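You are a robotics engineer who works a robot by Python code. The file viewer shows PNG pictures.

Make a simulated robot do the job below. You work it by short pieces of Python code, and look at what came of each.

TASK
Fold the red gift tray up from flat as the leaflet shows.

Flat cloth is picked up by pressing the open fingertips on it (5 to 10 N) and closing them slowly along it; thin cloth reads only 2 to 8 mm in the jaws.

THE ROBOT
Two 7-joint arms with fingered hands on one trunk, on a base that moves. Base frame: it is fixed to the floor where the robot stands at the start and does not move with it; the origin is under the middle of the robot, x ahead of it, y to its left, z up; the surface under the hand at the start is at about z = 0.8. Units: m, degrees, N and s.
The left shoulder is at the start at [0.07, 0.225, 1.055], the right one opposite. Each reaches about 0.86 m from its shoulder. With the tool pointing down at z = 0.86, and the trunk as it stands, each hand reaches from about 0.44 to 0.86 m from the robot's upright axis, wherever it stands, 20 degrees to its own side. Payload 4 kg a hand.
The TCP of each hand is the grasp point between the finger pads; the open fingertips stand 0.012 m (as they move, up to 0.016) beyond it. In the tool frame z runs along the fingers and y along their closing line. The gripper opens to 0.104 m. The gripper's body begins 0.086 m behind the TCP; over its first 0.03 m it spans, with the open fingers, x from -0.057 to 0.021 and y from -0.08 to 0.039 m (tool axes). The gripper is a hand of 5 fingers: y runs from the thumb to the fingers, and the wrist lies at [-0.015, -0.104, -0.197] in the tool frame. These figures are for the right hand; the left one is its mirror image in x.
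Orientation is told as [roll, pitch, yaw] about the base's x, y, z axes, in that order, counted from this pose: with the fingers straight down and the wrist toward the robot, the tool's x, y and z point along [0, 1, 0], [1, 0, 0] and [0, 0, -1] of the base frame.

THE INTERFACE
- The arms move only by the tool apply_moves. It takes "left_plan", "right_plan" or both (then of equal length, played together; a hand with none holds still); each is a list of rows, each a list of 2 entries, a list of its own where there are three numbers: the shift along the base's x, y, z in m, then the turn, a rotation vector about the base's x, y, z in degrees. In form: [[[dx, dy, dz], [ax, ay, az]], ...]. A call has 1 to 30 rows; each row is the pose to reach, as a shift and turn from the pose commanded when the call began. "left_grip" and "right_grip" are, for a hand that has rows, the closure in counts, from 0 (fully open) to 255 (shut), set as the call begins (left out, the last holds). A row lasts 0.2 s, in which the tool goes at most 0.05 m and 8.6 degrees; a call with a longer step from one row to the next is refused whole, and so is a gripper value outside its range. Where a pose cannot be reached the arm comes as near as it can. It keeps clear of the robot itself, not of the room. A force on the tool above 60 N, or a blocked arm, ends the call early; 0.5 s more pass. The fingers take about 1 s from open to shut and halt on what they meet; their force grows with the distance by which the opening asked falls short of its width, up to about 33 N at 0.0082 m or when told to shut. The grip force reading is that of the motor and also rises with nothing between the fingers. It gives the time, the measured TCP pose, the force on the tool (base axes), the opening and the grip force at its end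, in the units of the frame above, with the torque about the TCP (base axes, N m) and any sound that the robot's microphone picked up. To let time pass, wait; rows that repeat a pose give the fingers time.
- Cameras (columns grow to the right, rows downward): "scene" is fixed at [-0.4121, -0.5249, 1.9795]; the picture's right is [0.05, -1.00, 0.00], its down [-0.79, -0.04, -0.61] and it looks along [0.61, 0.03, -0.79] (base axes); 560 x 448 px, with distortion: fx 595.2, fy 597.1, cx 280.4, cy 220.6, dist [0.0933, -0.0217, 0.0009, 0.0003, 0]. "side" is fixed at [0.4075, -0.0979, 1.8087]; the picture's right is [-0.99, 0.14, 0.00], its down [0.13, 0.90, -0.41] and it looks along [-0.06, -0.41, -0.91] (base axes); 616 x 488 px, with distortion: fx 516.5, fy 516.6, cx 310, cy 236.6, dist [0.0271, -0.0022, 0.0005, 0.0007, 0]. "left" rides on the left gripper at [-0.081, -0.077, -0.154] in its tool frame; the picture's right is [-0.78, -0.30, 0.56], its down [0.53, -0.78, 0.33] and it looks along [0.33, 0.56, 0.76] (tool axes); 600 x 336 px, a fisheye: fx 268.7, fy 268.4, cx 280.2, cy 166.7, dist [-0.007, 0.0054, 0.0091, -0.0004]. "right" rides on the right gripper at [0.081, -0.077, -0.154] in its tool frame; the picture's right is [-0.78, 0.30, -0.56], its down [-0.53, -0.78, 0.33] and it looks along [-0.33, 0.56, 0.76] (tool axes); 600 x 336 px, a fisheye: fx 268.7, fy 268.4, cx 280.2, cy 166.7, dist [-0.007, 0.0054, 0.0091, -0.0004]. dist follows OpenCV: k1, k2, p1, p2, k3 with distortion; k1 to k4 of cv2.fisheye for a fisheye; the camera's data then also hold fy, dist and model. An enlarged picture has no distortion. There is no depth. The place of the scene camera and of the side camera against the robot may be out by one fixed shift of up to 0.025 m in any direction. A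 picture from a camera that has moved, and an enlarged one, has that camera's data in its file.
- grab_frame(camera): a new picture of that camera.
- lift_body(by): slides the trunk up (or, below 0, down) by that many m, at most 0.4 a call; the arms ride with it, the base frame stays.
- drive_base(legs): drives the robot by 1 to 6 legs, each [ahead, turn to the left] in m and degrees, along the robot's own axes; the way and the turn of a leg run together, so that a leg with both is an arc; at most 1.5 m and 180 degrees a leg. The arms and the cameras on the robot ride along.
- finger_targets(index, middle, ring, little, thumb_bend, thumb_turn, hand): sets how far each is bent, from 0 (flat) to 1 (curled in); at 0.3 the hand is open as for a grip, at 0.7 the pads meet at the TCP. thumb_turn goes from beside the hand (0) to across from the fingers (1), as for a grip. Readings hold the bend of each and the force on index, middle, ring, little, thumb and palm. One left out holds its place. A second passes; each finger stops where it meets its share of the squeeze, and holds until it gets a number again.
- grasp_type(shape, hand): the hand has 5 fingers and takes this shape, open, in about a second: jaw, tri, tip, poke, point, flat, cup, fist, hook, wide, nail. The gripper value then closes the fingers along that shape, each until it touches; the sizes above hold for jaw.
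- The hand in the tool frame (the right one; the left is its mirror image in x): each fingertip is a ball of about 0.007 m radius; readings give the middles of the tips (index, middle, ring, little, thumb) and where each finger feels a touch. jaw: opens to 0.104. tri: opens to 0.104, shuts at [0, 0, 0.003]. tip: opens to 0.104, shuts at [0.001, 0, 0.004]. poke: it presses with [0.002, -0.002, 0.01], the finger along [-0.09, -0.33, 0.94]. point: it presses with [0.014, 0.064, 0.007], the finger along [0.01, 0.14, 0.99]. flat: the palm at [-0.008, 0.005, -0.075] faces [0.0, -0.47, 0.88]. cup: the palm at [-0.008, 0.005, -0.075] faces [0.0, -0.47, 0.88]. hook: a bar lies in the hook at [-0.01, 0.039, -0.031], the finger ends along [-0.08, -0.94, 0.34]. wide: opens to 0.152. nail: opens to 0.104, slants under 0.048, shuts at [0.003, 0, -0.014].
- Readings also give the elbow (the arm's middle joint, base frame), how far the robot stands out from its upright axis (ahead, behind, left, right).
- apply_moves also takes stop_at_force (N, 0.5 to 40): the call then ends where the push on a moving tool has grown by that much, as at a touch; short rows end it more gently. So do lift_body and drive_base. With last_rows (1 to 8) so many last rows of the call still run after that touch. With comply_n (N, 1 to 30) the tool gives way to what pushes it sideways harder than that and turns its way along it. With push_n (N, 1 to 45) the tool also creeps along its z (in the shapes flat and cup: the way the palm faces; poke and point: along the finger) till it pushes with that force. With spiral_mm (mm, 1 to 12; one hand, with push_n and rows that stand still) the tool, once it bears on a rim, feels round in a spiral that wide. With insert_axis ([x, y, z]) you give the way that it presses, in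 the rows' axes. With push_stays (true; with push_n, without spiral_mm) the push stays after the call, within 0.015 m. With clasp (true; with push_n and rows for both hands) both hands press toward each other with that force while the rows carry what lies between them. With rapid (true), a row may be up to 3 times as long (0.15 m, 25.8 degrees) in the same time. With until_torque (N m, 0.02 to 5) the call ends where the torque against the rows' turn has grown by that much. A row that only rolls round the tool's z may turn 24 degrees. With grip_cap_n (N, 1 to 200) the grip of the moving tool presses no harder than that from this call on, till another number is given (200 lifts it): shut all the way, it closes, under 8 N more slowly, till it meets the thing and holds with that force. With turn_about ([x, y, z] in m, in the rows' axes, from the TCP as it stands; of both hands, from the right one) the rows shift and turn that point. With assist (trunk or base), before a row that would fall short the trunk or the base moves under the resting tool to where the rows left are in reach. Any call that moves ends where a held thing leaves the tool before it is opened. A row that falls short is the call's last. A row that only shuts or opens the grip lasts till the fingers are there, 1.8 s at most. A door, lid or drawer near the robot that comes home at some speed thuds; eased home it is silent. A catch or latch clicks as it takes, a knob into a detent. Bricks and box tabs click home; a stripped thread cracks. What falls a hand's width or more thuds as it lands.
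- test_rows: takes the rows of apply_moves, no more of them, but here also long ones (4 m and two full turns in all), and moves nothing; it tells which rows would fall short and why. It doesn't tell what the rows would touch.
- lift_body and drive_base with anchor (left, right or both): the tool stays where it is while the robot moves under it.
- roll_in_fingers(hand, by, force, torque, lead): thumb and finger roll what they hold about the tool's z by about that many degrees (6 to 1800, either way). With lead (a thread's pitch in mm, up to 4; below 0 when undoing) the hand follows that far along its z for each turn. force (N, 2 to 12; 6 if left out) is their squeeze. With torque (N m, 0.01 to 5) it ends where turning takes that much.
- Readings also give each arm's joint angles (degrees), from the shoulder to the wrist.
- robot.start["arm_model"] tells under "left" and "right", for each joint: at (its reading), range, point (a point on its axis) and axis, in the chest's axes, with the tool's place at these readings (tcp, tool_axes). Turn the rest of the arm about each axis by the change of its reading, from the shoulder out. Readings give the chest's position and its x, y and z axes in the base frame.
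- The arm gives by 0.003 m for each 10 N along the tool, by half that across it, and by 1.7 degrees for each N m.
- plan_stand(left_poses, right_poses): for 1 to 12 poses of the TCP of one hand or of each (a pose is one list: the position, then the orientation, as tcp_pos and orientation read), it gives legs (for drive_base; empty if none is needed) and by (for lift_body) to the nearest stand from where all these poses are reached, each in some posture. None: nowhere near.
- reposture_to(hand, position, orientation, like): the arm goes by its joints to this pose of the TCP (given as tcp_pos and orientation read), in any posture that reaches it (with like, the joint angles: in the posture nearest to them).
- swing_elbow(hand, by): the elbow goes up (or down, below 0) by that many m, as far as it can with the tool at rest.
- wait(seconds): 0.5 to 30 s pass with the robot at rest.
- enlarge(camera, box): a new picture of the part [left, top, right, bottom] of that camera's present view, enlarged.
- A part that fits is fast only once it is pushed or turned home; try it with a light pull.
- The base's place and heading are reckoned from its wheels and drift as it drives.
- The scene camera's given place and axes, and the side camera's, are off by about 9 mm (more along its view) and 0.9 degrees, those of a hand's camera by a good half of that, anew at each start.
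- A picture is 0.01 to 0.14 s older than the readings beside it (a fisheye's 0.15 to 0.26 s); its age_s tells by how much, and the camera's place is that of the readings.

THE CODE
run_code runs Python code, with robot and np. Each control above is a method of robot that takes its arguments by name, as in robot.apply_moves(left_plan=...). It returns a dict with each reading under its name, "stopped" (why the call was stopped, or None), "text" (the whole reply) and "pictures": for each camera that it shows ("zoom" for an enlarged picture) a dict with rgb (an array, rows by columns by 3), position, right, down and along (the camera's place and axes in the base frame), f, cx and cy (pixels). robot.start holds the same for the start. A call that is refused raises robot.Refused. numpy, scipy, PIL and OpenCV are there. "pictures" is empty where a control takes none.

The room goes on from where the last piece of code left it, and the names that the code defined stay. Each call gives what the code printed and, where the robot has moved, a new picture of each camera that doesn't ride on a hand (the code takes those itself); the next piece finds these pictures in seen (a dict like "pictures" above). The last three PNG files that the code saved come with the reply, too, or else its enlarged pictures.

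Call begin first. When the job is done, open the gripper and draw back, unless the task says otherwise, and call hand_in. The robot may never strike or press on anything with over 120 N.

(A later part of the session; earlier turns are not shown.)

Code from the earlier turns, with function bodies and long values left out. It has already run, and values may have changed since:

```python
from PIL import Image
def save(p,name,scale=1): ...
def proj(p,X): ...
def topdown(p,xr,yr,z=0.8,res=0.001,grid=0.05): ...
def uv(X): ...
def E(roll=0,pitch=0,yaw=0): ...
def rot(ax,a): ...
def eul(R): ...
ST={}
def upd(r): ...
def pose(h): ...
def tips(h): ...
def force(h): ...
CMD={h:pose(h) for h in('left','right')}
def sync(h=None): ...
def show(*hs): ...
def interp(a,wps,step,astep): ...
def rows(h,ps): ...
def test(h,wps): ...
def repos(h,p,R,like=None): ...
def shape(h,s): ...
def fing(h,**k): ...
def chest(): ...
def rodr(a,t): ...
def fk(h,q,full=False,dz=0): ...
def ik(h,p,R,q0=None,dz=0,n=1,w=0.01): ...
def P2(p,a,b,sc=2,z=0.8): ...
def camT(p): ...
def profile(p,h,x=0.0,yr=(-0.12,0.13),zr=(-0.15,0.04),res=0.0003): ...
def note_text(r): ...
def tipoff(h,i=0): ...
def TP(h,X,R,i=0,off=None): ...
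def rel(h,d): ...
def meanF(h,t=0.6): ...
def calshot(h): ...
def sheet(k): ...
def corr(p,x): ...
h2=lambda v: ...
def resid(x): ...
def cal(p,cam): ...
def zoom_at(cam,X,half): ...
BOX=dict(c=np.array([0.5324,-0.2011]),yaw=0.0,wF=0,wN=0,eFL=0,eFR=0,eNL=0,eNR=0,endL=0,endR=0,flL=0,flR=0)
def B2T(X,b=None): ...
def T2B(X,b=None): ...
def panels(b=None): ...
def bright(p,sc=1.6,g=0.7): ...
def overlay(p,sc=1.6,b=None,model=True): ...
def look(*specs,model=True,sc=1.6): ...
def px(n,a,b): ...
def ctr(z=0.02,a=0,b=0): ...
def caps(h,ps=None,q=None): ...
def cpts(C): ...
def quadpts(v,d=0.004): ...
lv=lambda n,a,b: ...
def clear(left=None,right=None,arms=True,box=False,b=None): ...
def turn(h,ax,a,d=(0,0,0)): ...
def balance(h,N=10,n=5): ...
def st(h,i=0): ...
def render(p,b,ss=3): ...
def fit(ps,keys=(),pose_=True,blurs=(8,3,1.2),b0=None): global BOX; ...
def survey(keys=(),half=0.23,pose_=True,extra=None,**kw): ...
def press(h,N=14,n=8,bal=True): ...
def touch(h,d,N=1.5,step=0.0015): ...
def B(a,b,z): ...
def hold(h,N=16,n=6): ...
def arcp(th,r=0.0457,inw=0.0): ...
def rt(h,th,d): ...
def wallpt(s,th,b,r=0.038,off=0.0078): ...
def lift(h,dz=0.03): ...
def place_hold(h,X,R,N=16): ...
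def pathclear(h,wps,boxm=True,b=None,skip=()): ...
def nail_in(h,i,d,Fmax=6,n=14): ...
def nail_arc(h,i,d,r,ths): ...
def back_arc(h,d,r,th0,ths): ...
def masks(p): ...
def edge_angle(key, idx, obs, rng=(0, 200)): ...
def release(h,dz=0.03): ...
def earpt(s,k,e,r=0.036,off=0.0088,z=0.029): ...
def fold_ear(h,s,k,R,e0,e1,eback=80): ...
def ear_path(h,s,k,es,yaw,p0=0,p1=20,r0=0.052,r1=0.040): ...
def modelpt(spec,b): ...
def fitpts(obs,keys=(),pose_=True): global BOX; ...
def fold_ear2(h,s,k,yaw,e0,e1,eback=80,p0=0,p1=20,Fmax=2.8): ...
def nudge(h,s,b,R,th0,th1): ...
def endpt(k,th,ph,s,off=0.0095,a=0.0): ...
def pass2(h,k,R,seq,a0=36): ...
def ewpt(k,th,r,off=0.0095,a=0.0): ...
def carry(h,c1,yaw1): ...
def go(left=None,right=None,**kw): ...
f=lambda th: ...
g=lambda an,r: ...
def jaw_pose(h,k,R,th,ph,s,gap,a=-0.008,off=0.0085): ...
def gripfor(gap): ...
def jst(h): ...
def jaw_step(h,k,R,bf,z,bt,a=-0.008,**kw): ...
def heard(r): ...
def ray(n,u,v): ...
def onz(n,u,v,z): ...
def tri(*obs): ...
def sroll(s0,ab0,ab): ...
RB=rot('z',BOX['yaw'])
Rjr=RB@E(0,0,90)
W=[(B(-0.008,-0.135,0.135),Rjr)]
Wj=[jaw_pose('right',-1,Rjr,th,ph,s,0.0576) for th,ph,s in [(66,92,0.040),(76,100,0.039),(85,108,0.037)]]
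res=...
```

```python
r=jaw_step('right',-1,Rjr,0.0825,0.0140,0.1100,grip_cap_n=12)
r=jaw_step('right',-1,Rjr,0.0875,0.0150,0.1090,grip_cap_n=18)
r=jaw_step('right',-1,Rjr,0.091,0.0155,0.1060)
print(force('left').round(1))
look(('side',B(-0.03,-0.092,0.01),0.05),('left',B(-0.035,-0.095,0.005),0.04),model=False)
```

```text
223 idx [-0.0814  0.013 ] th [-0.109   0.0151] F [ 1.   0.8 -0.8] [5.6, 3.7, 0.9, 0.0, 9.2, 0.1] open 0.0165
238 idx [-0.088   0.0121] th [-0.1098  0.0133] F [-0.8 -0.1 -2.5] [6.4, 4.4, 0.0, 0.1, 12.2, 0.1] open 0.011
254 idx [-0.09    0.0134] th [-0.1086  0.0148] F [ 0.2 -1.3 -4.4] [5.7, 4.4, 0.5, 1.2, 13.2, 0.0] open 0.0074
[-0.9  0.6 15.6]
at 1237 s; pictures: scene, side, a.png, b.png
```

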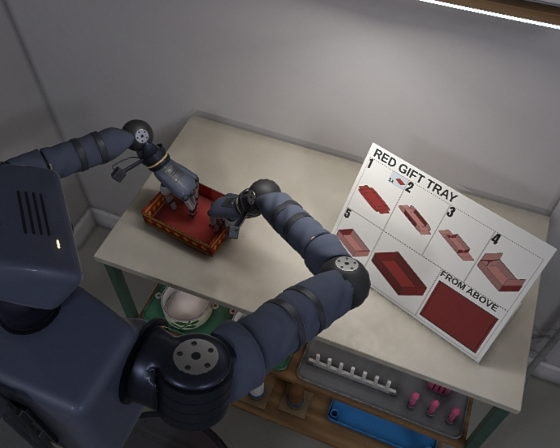

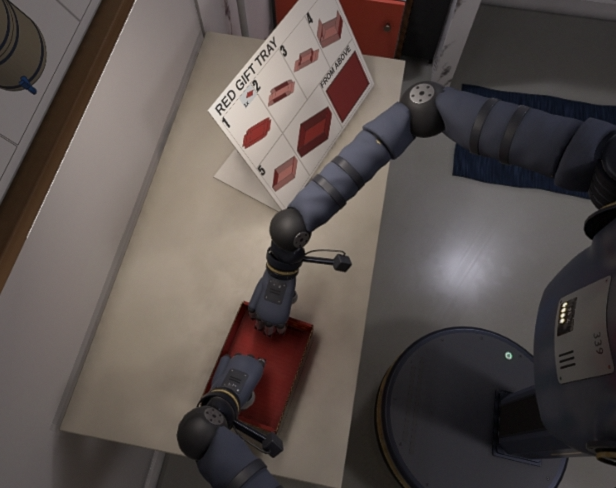

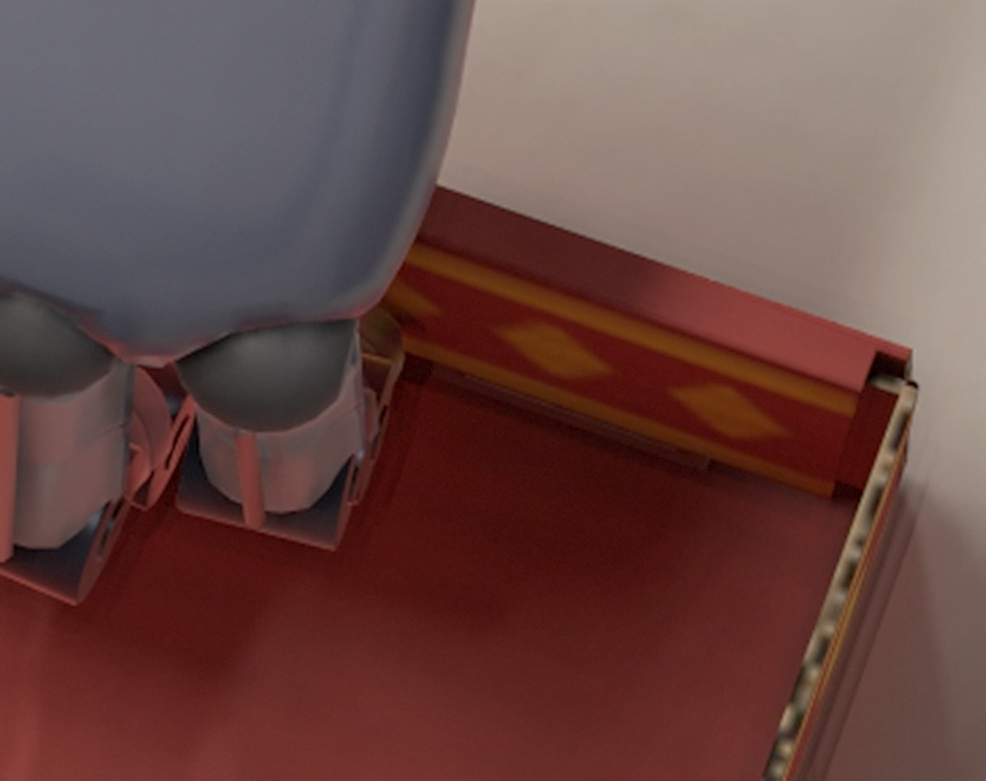

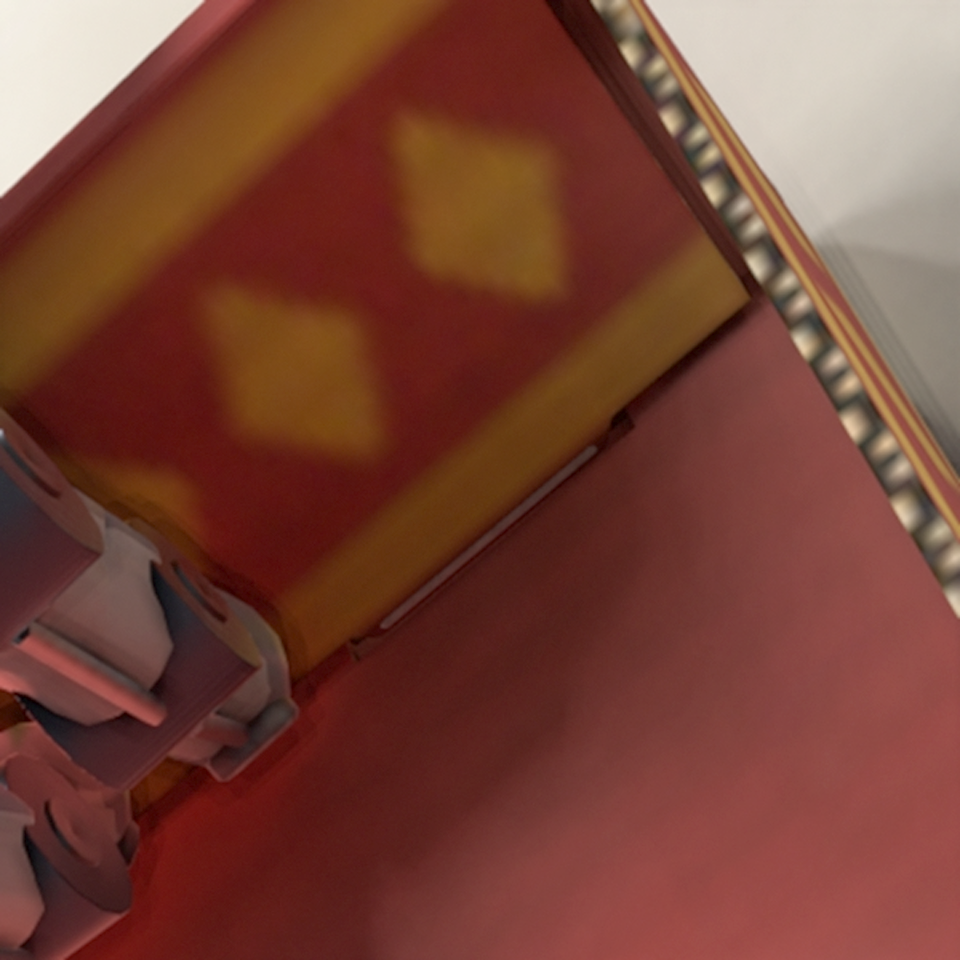

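```python
r=jaw_step('right',-1,Rjr,0.092,0.012,0.1065,grip_cap_n=8)
r=jaw_step('right',-1,Rjr,0.0923,0.0095,0.1068)
r=jaw_step('right',-1,Rjr,0.0925,0.0075,0.107)
look(('left',B(-0.035,-0.095,0.005),0.04),model=False); Image.open('a.png').save('p1.png')
r=jaw_step('right',-1,Rjr,0.0885,0.0100,0.110)
print(force('left').round(1))
look(('side',B(-0.03,-0.092,0.01),0.05),('left',B(-0.035,-0.095,0.005),0.04),model=False)
```

```text
255 idx [-0.0898  0.0125] th [-0.108   0.0132] F [ 1.4 -0.3  1.3] [1.4, 2.7, 0.1, 0.9, 5.4, 0.0] open 0.0075
255 idx [-0.0901  0.0112] th [-0.1077  0.0132] F [-0.2 -0.3  5.5] [1.6, 3.4, 0.1, 1.2, 5.8, 0.0] open 0.0074
  ! ['heard: click, click']
255 idx [-0.0896  0.0103] th [-0.1072  0.0123] F [1.  0.5 6.6] [1.6, 3.5, 0.0, 1.8, 5.8, 0.0] open 0.0074
238 idx [-0.0881  0.0113] th [-0.1071  0.0118] F [0.2 2.6 0.9] [1.1, 1.8, 0.3, 1.3, 1.6, 0.0] open 0.008
[ 0.7 -0.3 14.9]
at 1242 s; pictures: scene, side, p1.png, a.png, b.png
```

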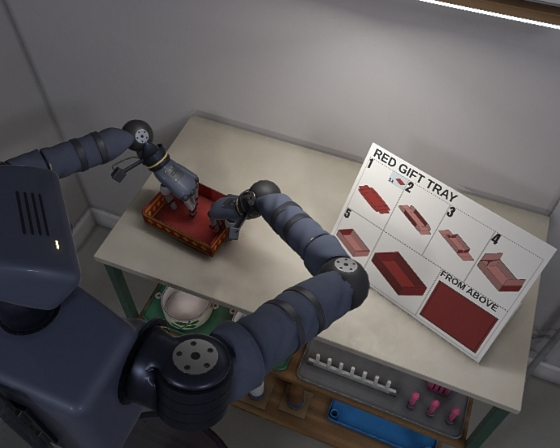

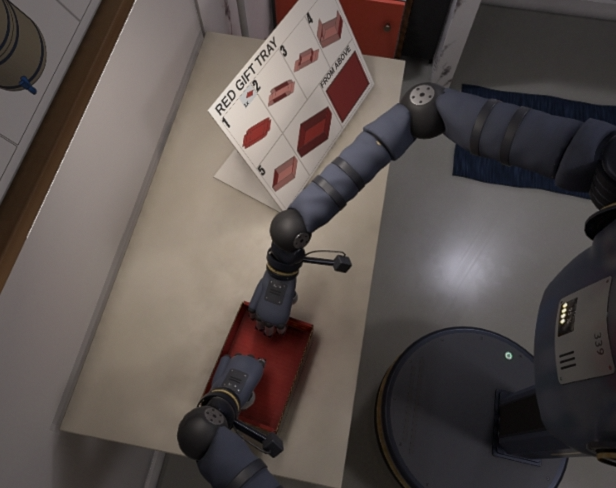

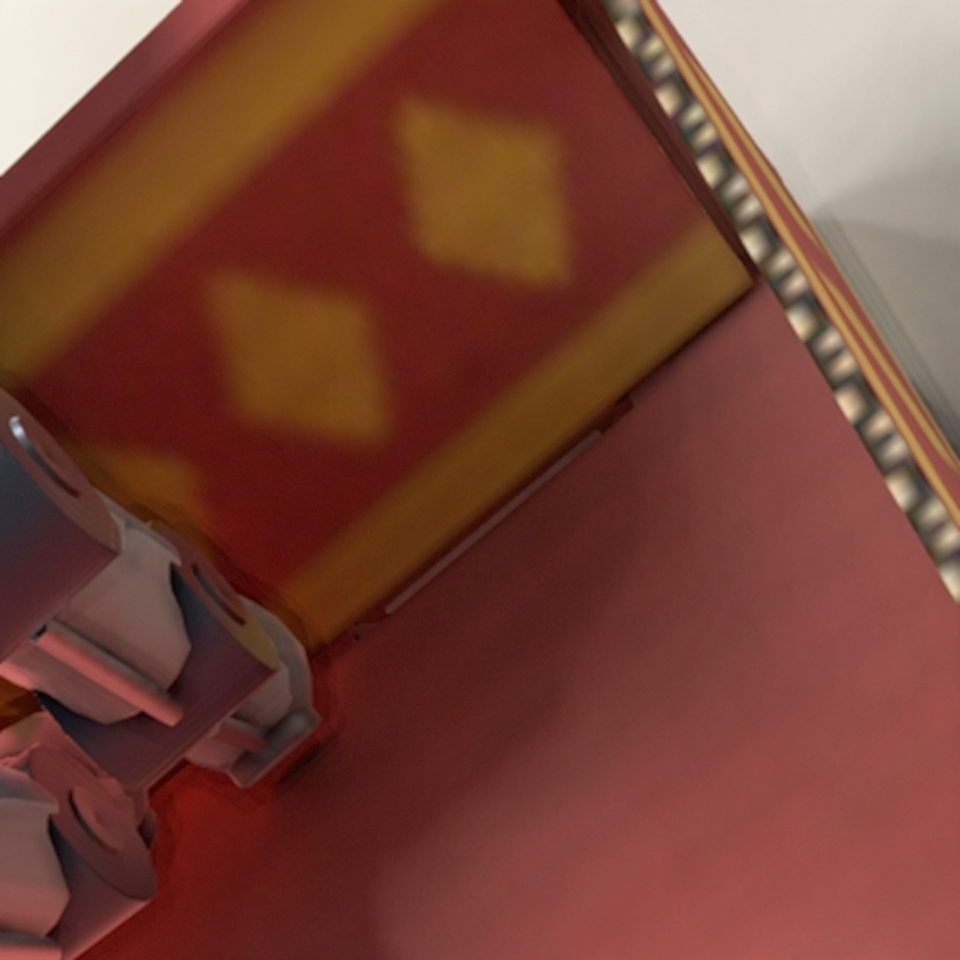

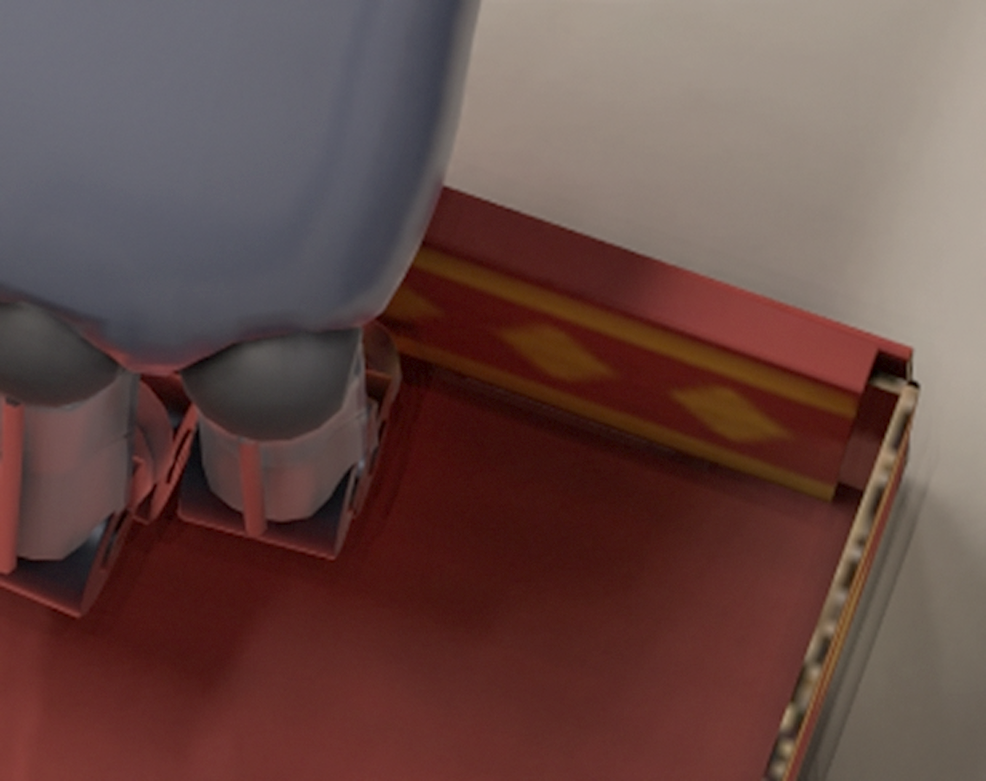

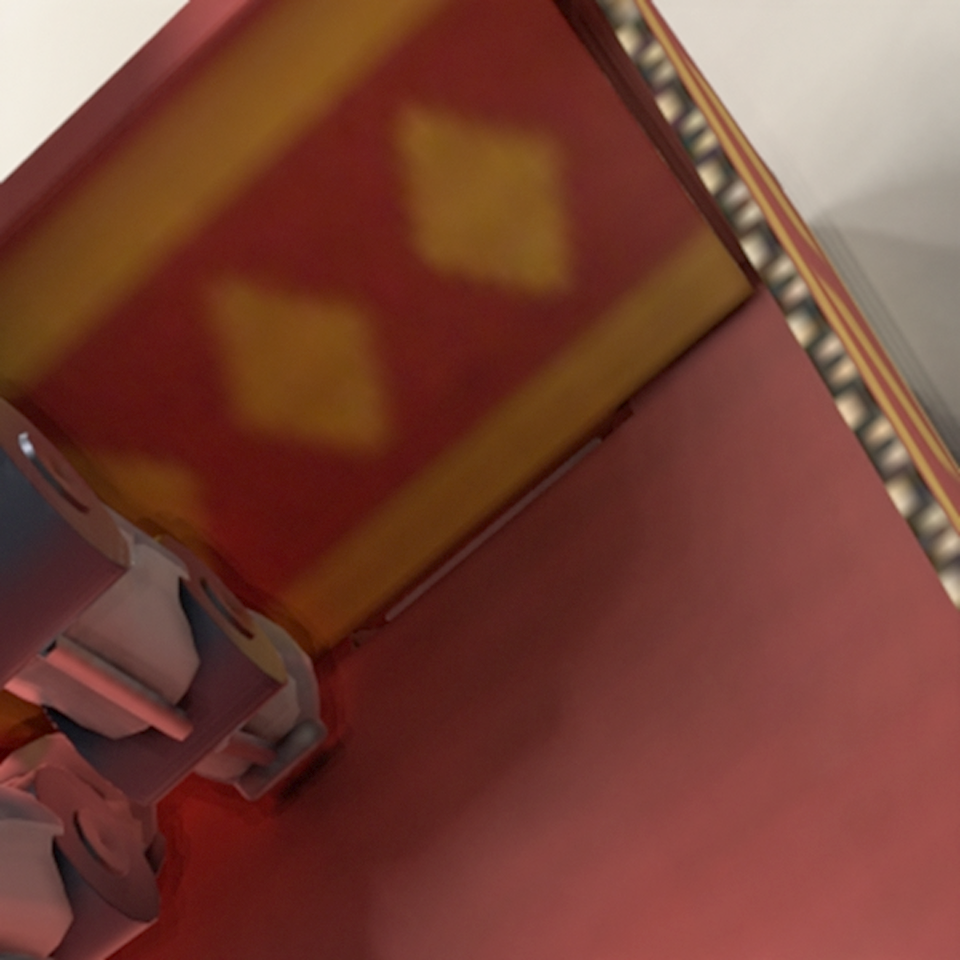

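```python
r=jaw_step('right',-1,Rjr,0.083,0.0135,0.115)
BOX['endR']=90; BOX['flR']=180
go(right=[rel('right',(0,0,0.075))],right_grip=190,step=0.008,hold=1); sync('right')
W=[(B(-0.05,-0.17,0.17),Rjr)]
res=pathclear('right',W); assert res['leaf'][0]>0.02
go(right=W,step=0.02,hold=1); sync('right')
release('left',0.03)
go(left=[rel('left',(0,0,0.05)),(B(-0.01,0.16,0.15),CMD['left'][1])],step=0.015,hold=1); sync('left')
look(('side',ctr(0.02),0.16),('scene',ctr(0.02),0.15))
```

```text
212 idx [-0.0831  0.0131] th [-0.1143  0.0138] F [-0.  -0.9 -0.1] [0.1, 0.0, 0.0, 0.0, 0.0, 0.0] open 0.0176
path right 8 jm 40 {'hand': (0.053, 'f1/palm', 0)}
at 1253 s; pictures: scene, side, a.png, b.png
```

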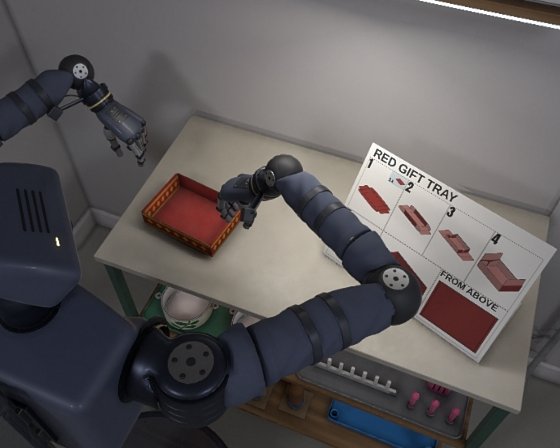

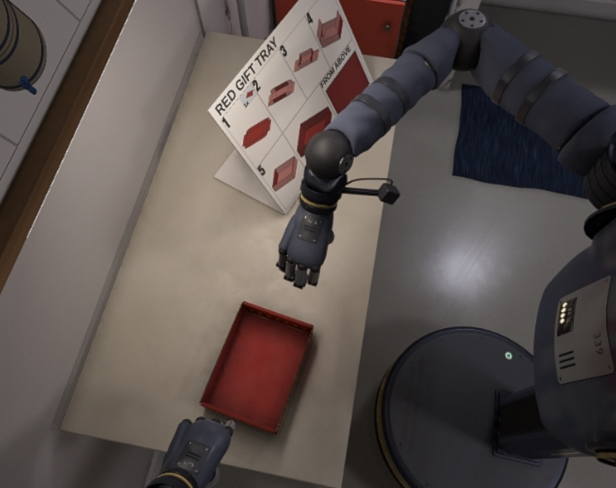

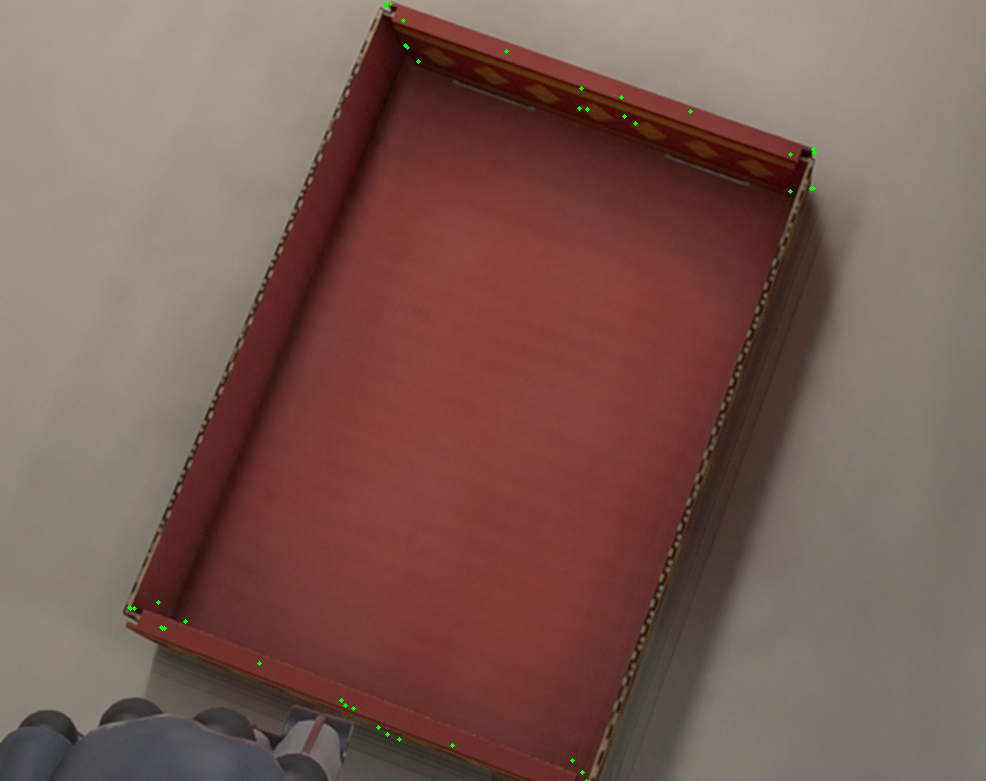

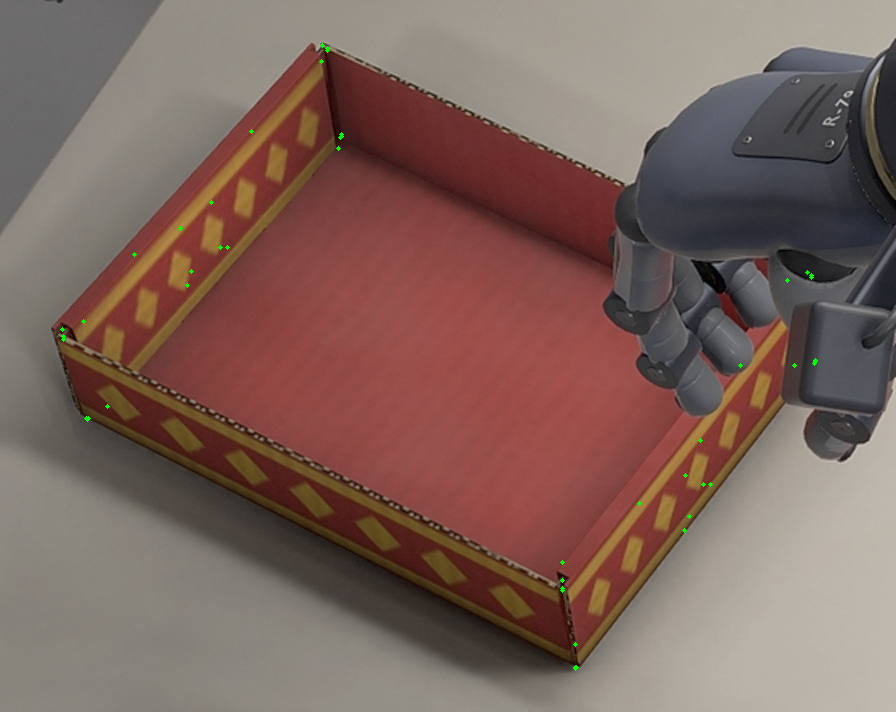

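```python
look(('scene',B(0,0.097,0.02),0.07),('right',B(0,0.097,0.01),0.08),('side',B(0,-0.095,0.015),0.08),model=False)
```

```text
at 1253 s; pictures: a.png, b.png, c.png
```

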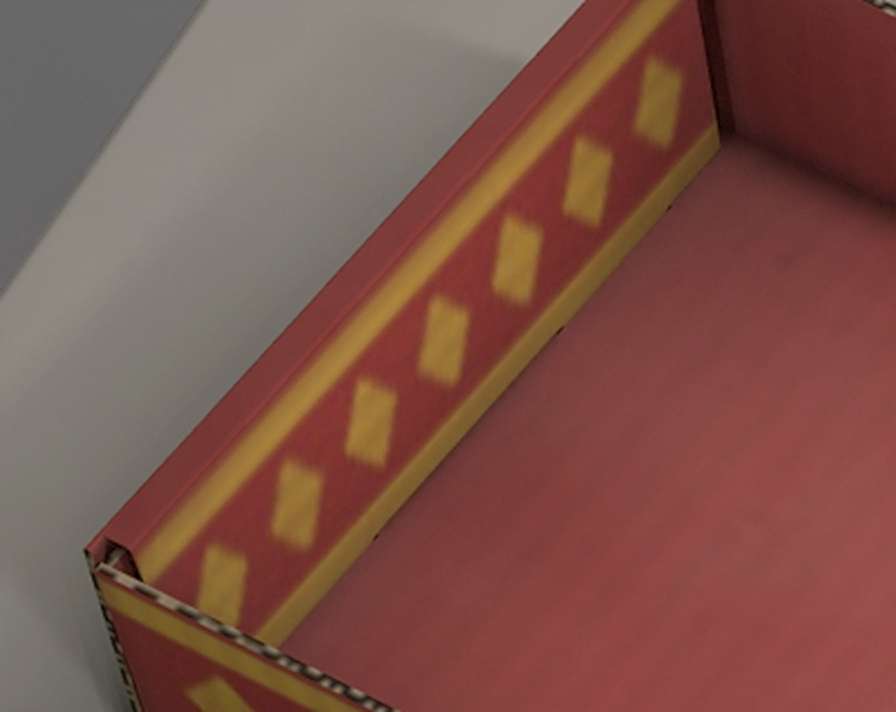

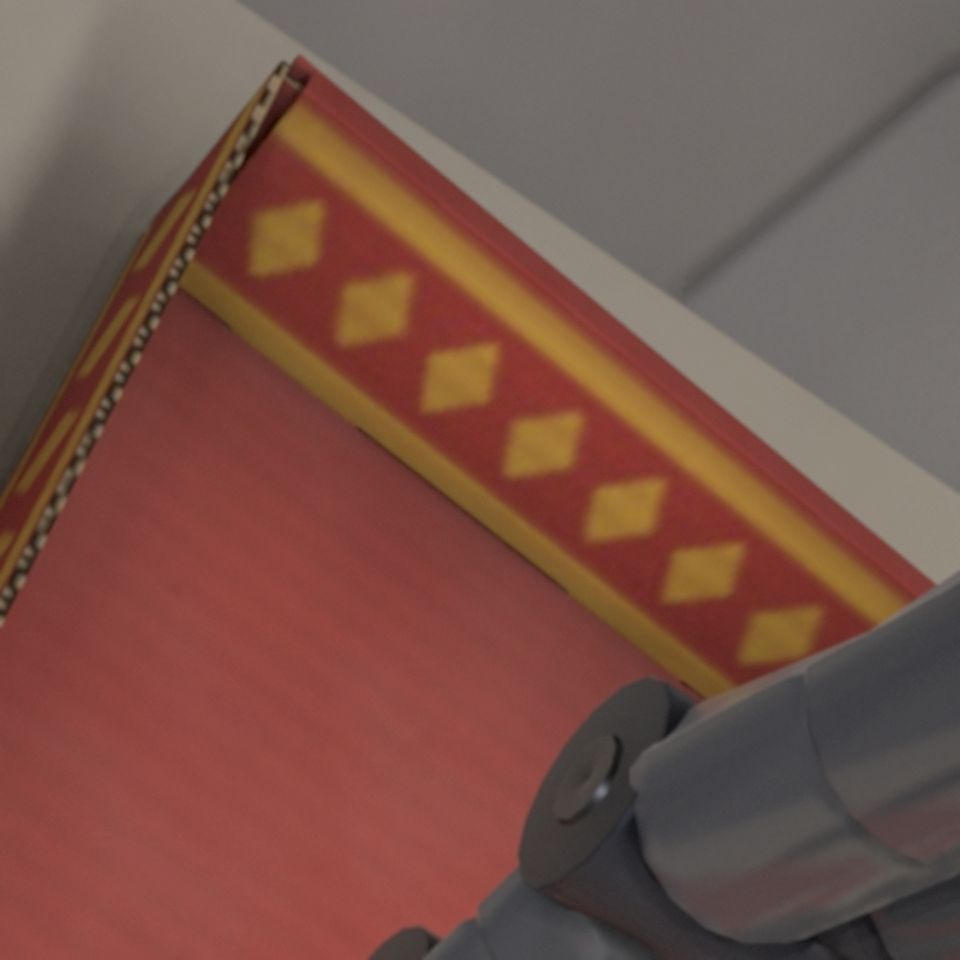

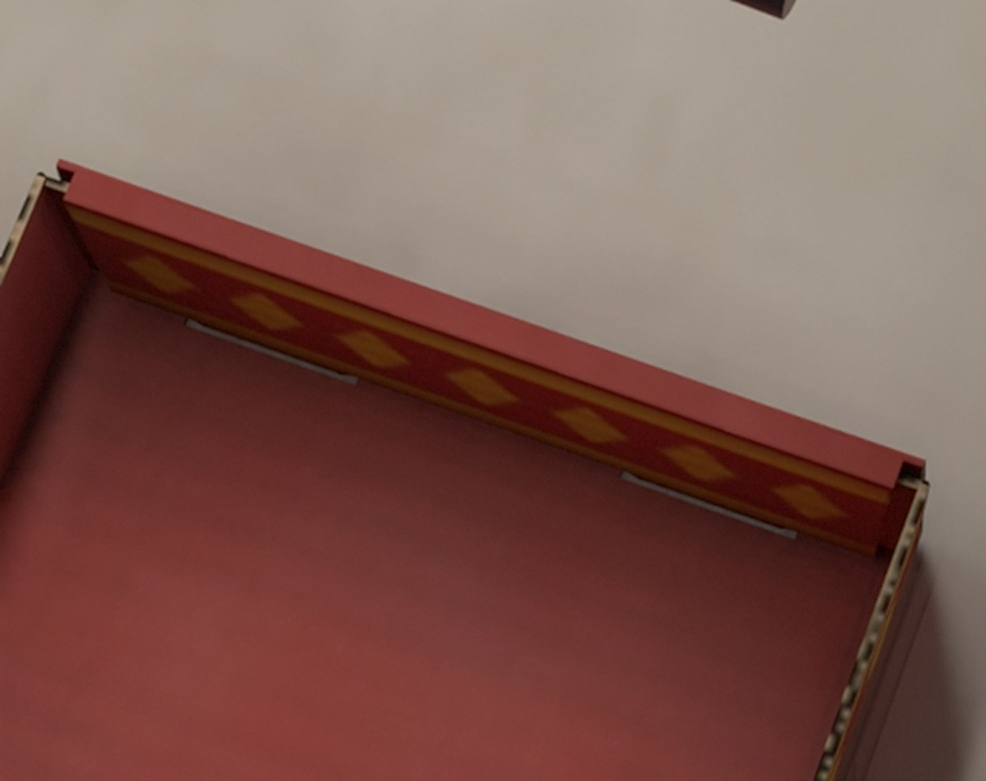

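```python
look(('side',ctr(0.02),0.18),('scene',ctr(0.02),0.15),model=False)
BOX['c']=B(0,0.002,0)[:2].copy()
RB=rot('z',BOX['yaw']); Rj=RB@E(0,0,-90)
shape('left','jaw'); upd(robot.wait(seconds=1.5)); sync('left')
go(left=[(B(-0.008,0.0985,0.10),Rj)],left_grip=185,step=0.015,hold=3); sync('left')
W=[(B(-0.008,0.0985,0.03),Rj)]
res=pathclear('left',W)
look(('side',ctr(0.03,0,0.09),0.1),('scene',ctr(0.03,0,0.09),0.1))
```

```text
path left 5 jm 38 {'table': (0.018, 'f0', 4), 'eNL': (0.007, 'thumb', 4)}
at 1259 s; pictures: scene, side, a.png, b.png
```

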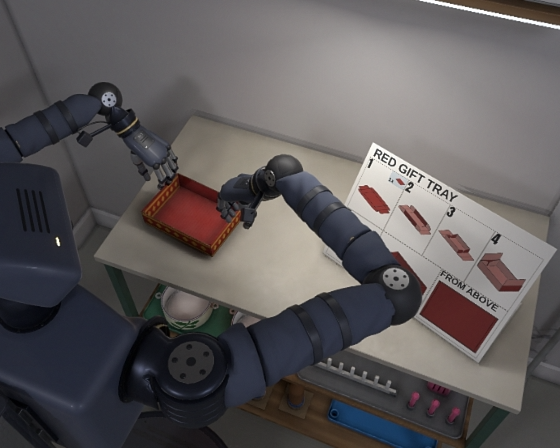

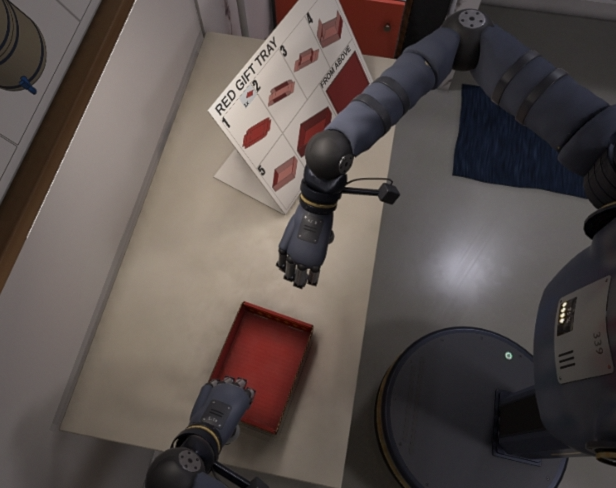

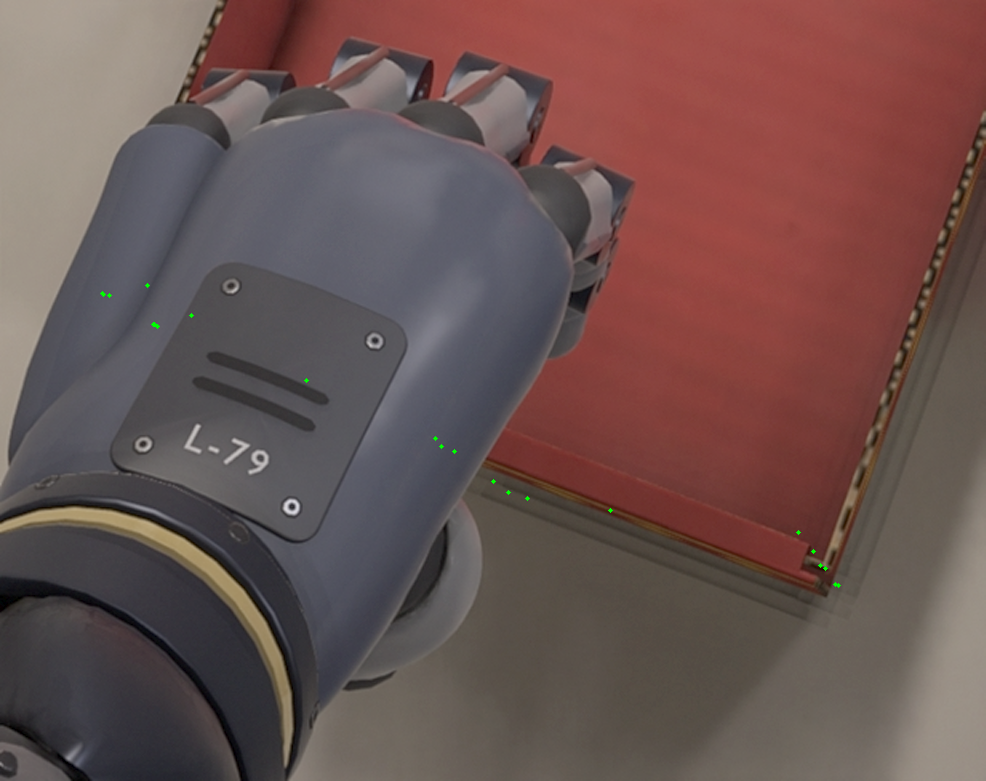

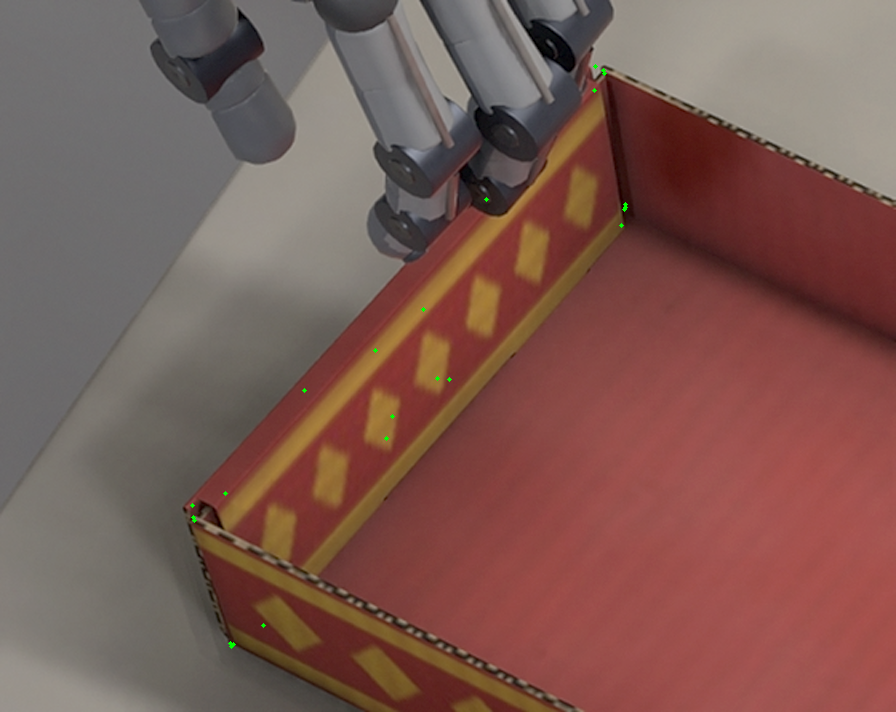

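```python
go(left=W,step=0.01,hold=1)
go(left=[CMD['left']],left_grip=255,grip_cap_n=5,hold=10); jst('left')
c0=np.r_[BOX['c'],0]; c1=np.array([0.532,-0.201,0]); Rz=rot('z',0-BOX['yaw']); p,R=CMD['left']
res=pathclear('left',[(c1+Rz@(p-c0),Rz@R)],boxm=False); assert res['hand'][0]>0.02
carry('left',(0.532,-0.201),0.0)
look(('side',ctr(0.02),0.18),('scene',ctr(0.02),0.15))
```

```text
! ['heard: click, click']
idx [0.0913 0.027 ] th [0.1096 0.0289] F [-0.3 -0.1  0.9] [4.7, 0.3, 0.6, 0.7, 6.6, 0.1] open 0.0
path left 7 jm 41 {'table': (0.016, 'f0', 0)}
l tip [ 0.5176 -0.1076  0.826 ] F [-0.8  0.  -0.1] ff [4.6, 0.4, 0.5, 0.4, 6.3, 0.1] [[-0.0074, 0.0011, 0.0052], [0.0095, 0.0007, 0.0028], [0.0274, -0.0014, 0.0005], [0.0426, -0.0033, -0.0121], [0.0001, -0.0056, 0.0046]]
at 1271 s; pictures: scene, side, a.png, b.png
```

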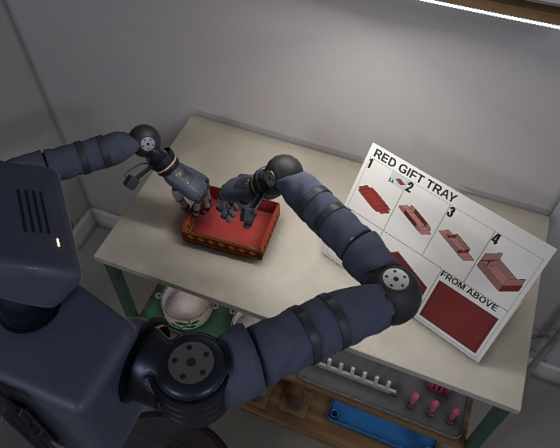

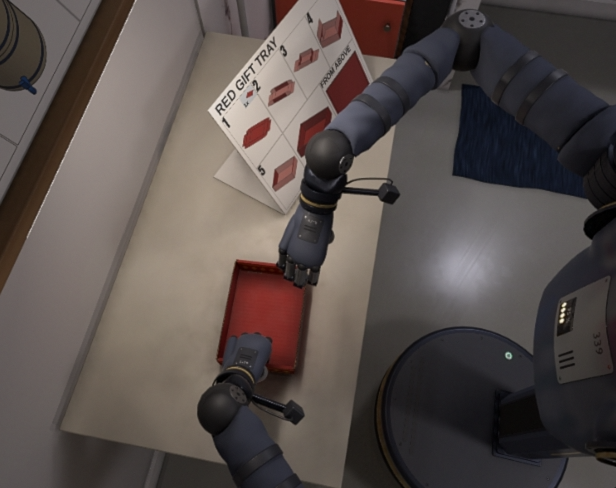

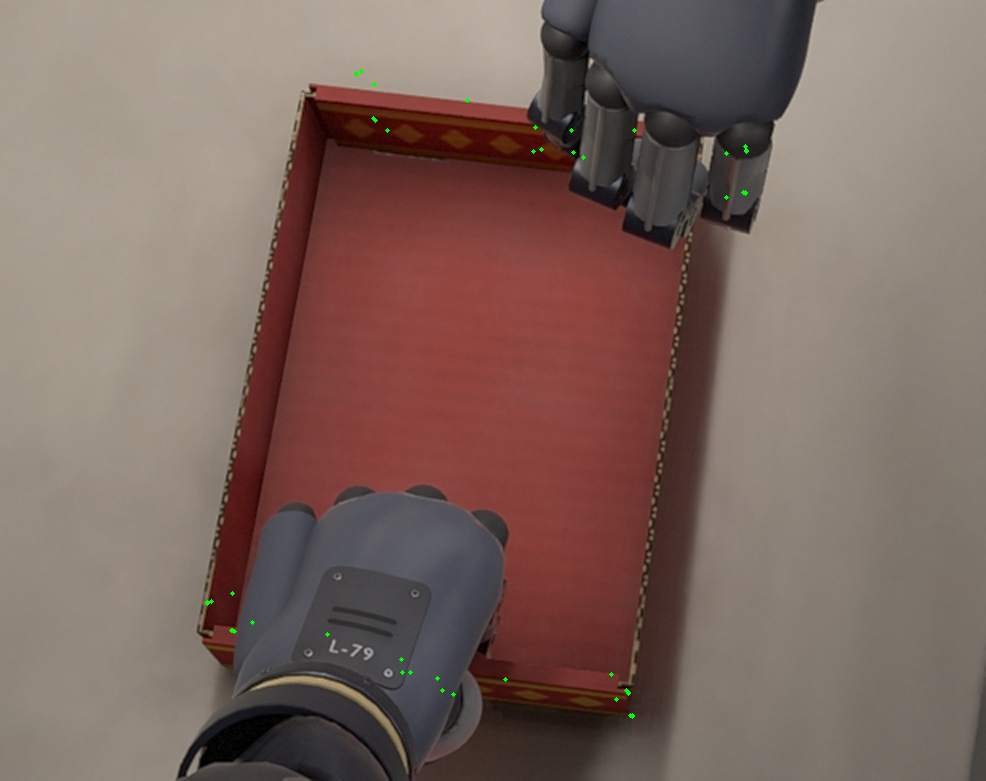

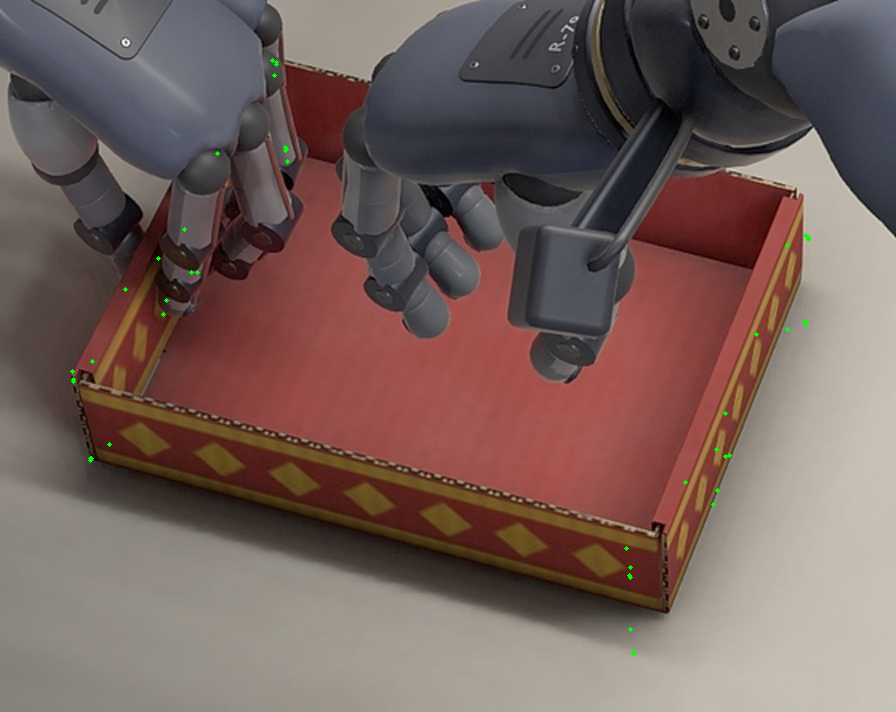

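```python
go(left=[rel('left',(0,0,-0.003))],step=0.001,hold=3); jst('left')
for g in (240,228,215,190):
    go(left=[CMD['left']],left_grip=g,hold=3); jst('left')
go(left=[rel('left',(0,0,0.075))],step=0.008,hold=1); sync('left')
go(left=[((0.47,0.0,0.98),CMD['left'][1])],step=0.02,hold=1); sync('left')
W=[((0.43,-0.34,1.0),CMD['right'][1])]
res=pathclear('right',W); assert res['leaf'][0]>0.02
go(right=W,step=0.02,hold=1); sync('right')
look(('side',ctr(0.02),0.17),('scene',ctr(0.02),0.15),model=False)
```

```text
idx [0.0923 0.0245] th [0.1089 0.0265] F [-0.7  0.8  4.7] [4.6, 0.4, 0.5, 0.5, 7.1, 0.0] open 0.0
idx [0.0895 0.0244] th [0.1102 0.0275] F [-0.3 -0.   1. ] [0.2, 0.0, 0.0, 0.0, 0.4, 0.0] open 0.0017
idx [0.0854 0.0259] th [0.1121 0.0269] F [ 0.5 -0.3 -0.1] [0.0, 0.0, 0.1, 0.0, 0.0, 0.0] open 0.01
idx [0.0832 0.0262] th [0.1139 0.0273] F [0.3 0.5 0. ] [0.1, 0.0, 0.0, 0.1, 0.1, 0.0] open 0.0146
idx [0.0788 0.0267] th [0.1195 0.027 ] F [-0.4  0.5  1. ] [0.0, 0.0, 0.1, 0.1, 0.0, 0.0] open 0.0246
path right 6 jm 34 {}
at 1285 s; pictures: scene, side, a.png, b.png
```

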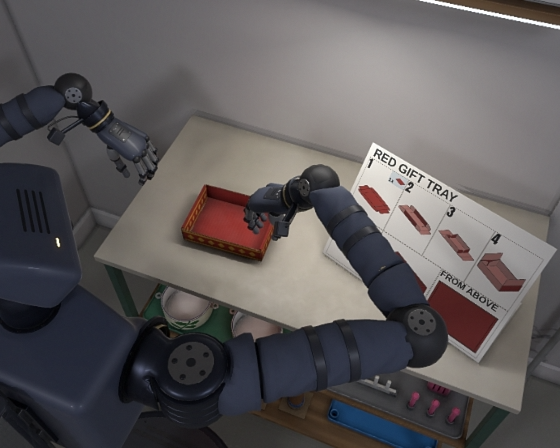

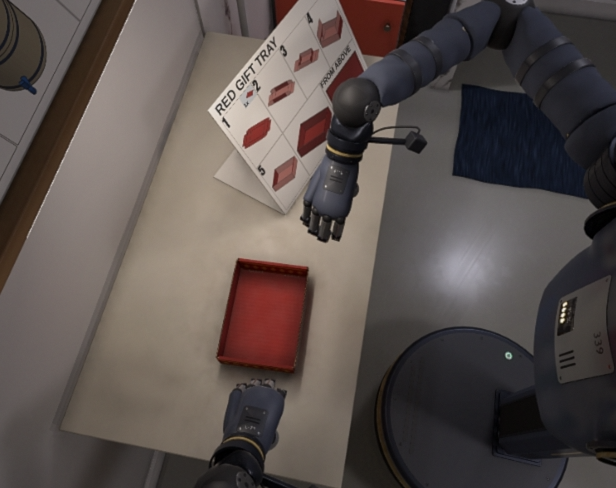

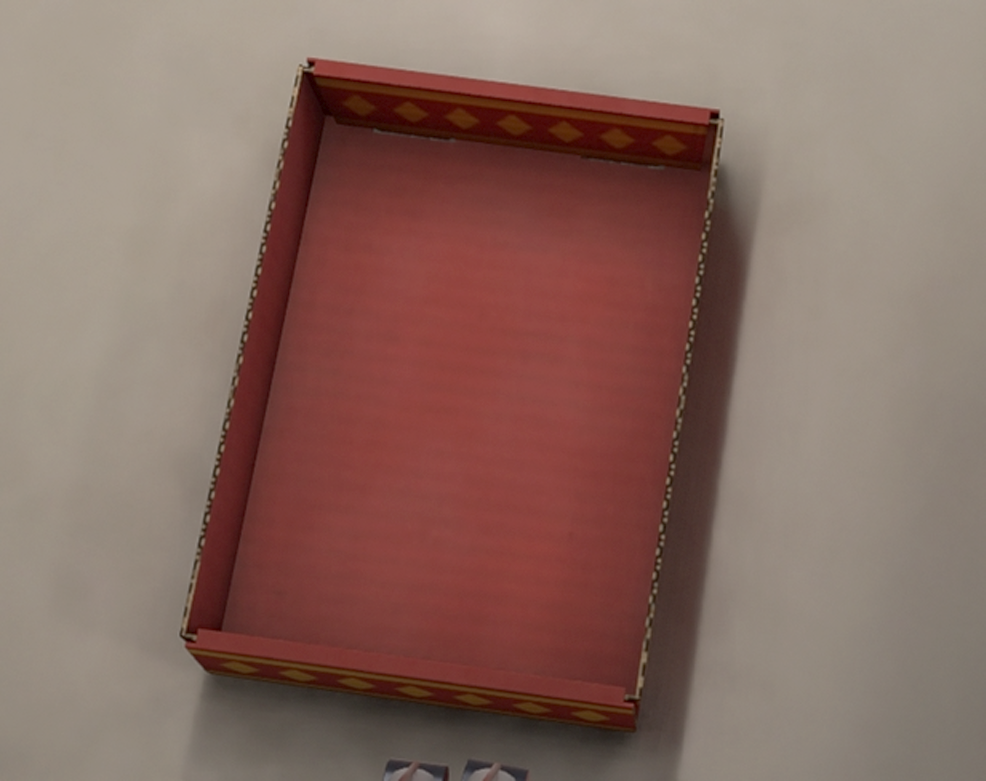

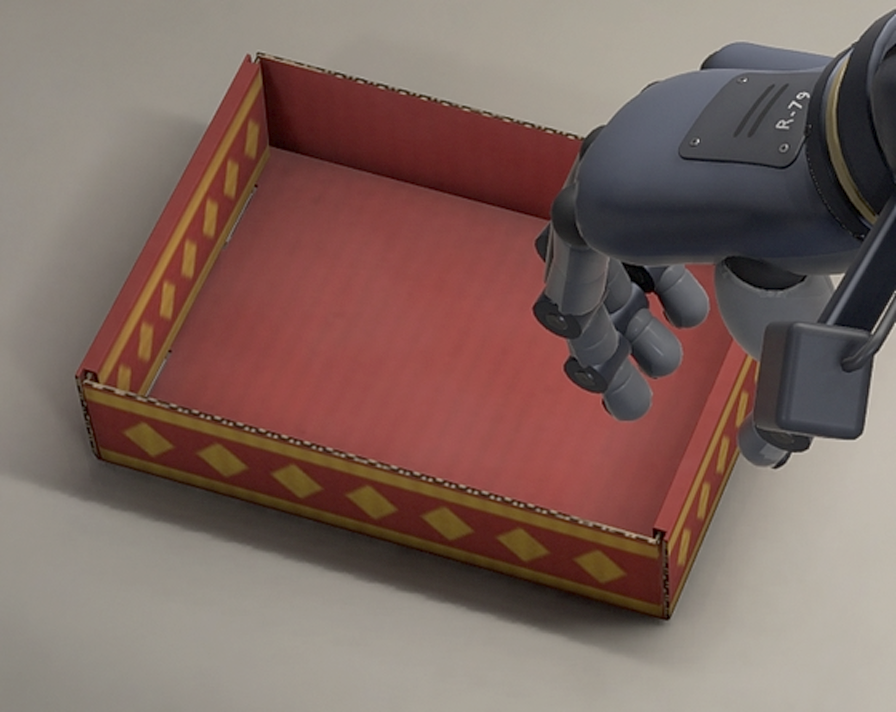

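```python
fitpts([('a',415,134,'slot',2),('a',622,162,'slot',3),('a',301,66,'wF',1),('a',722,120,'wN',2)][:2])
r=upd(robot.wait(seconds=15)); print(heard(r))
print({k:T2B(v).round(4).tolist() for k,v in panels().items() if k in('wF','wN')})
look(('right',B(0,0.097,0.01),0.08),('left',B(0,-0.097,0.01),0.08),('scene',B(0,0.097,0.02),0.06),model=False)
```

```text
{'c': [0.5408, -0.198], 'yaw': 3.6, 'wF': 87.9, 'wN': 90.0, 'eFL': 88.0, 'eFR': 91.2, 'eNL': 85.0, 'eNR': 89.2, 'endL': 90.0, 'endR': 90.0, 'flL': 180.0, 'flR': 180.0} [-0.2 -0.   0.2  0. ]
[]
{'wF': [[0.0724, 0.099, 0.001], [0.074, 0.099, 0.0467], [0.074, -0.099, 0.0467], [0.0724, -0.099, 0.001]], 'wN': [[-0.0724, 0.099, 0.001], [-0.0724, 0.099, 0.0467], [-0.0724, -0.099, 0.0467], [-0.0724, -0.099, 0.001]]}
at 1300 s; pictures: scene, side, a.png, b.png, c.png
```

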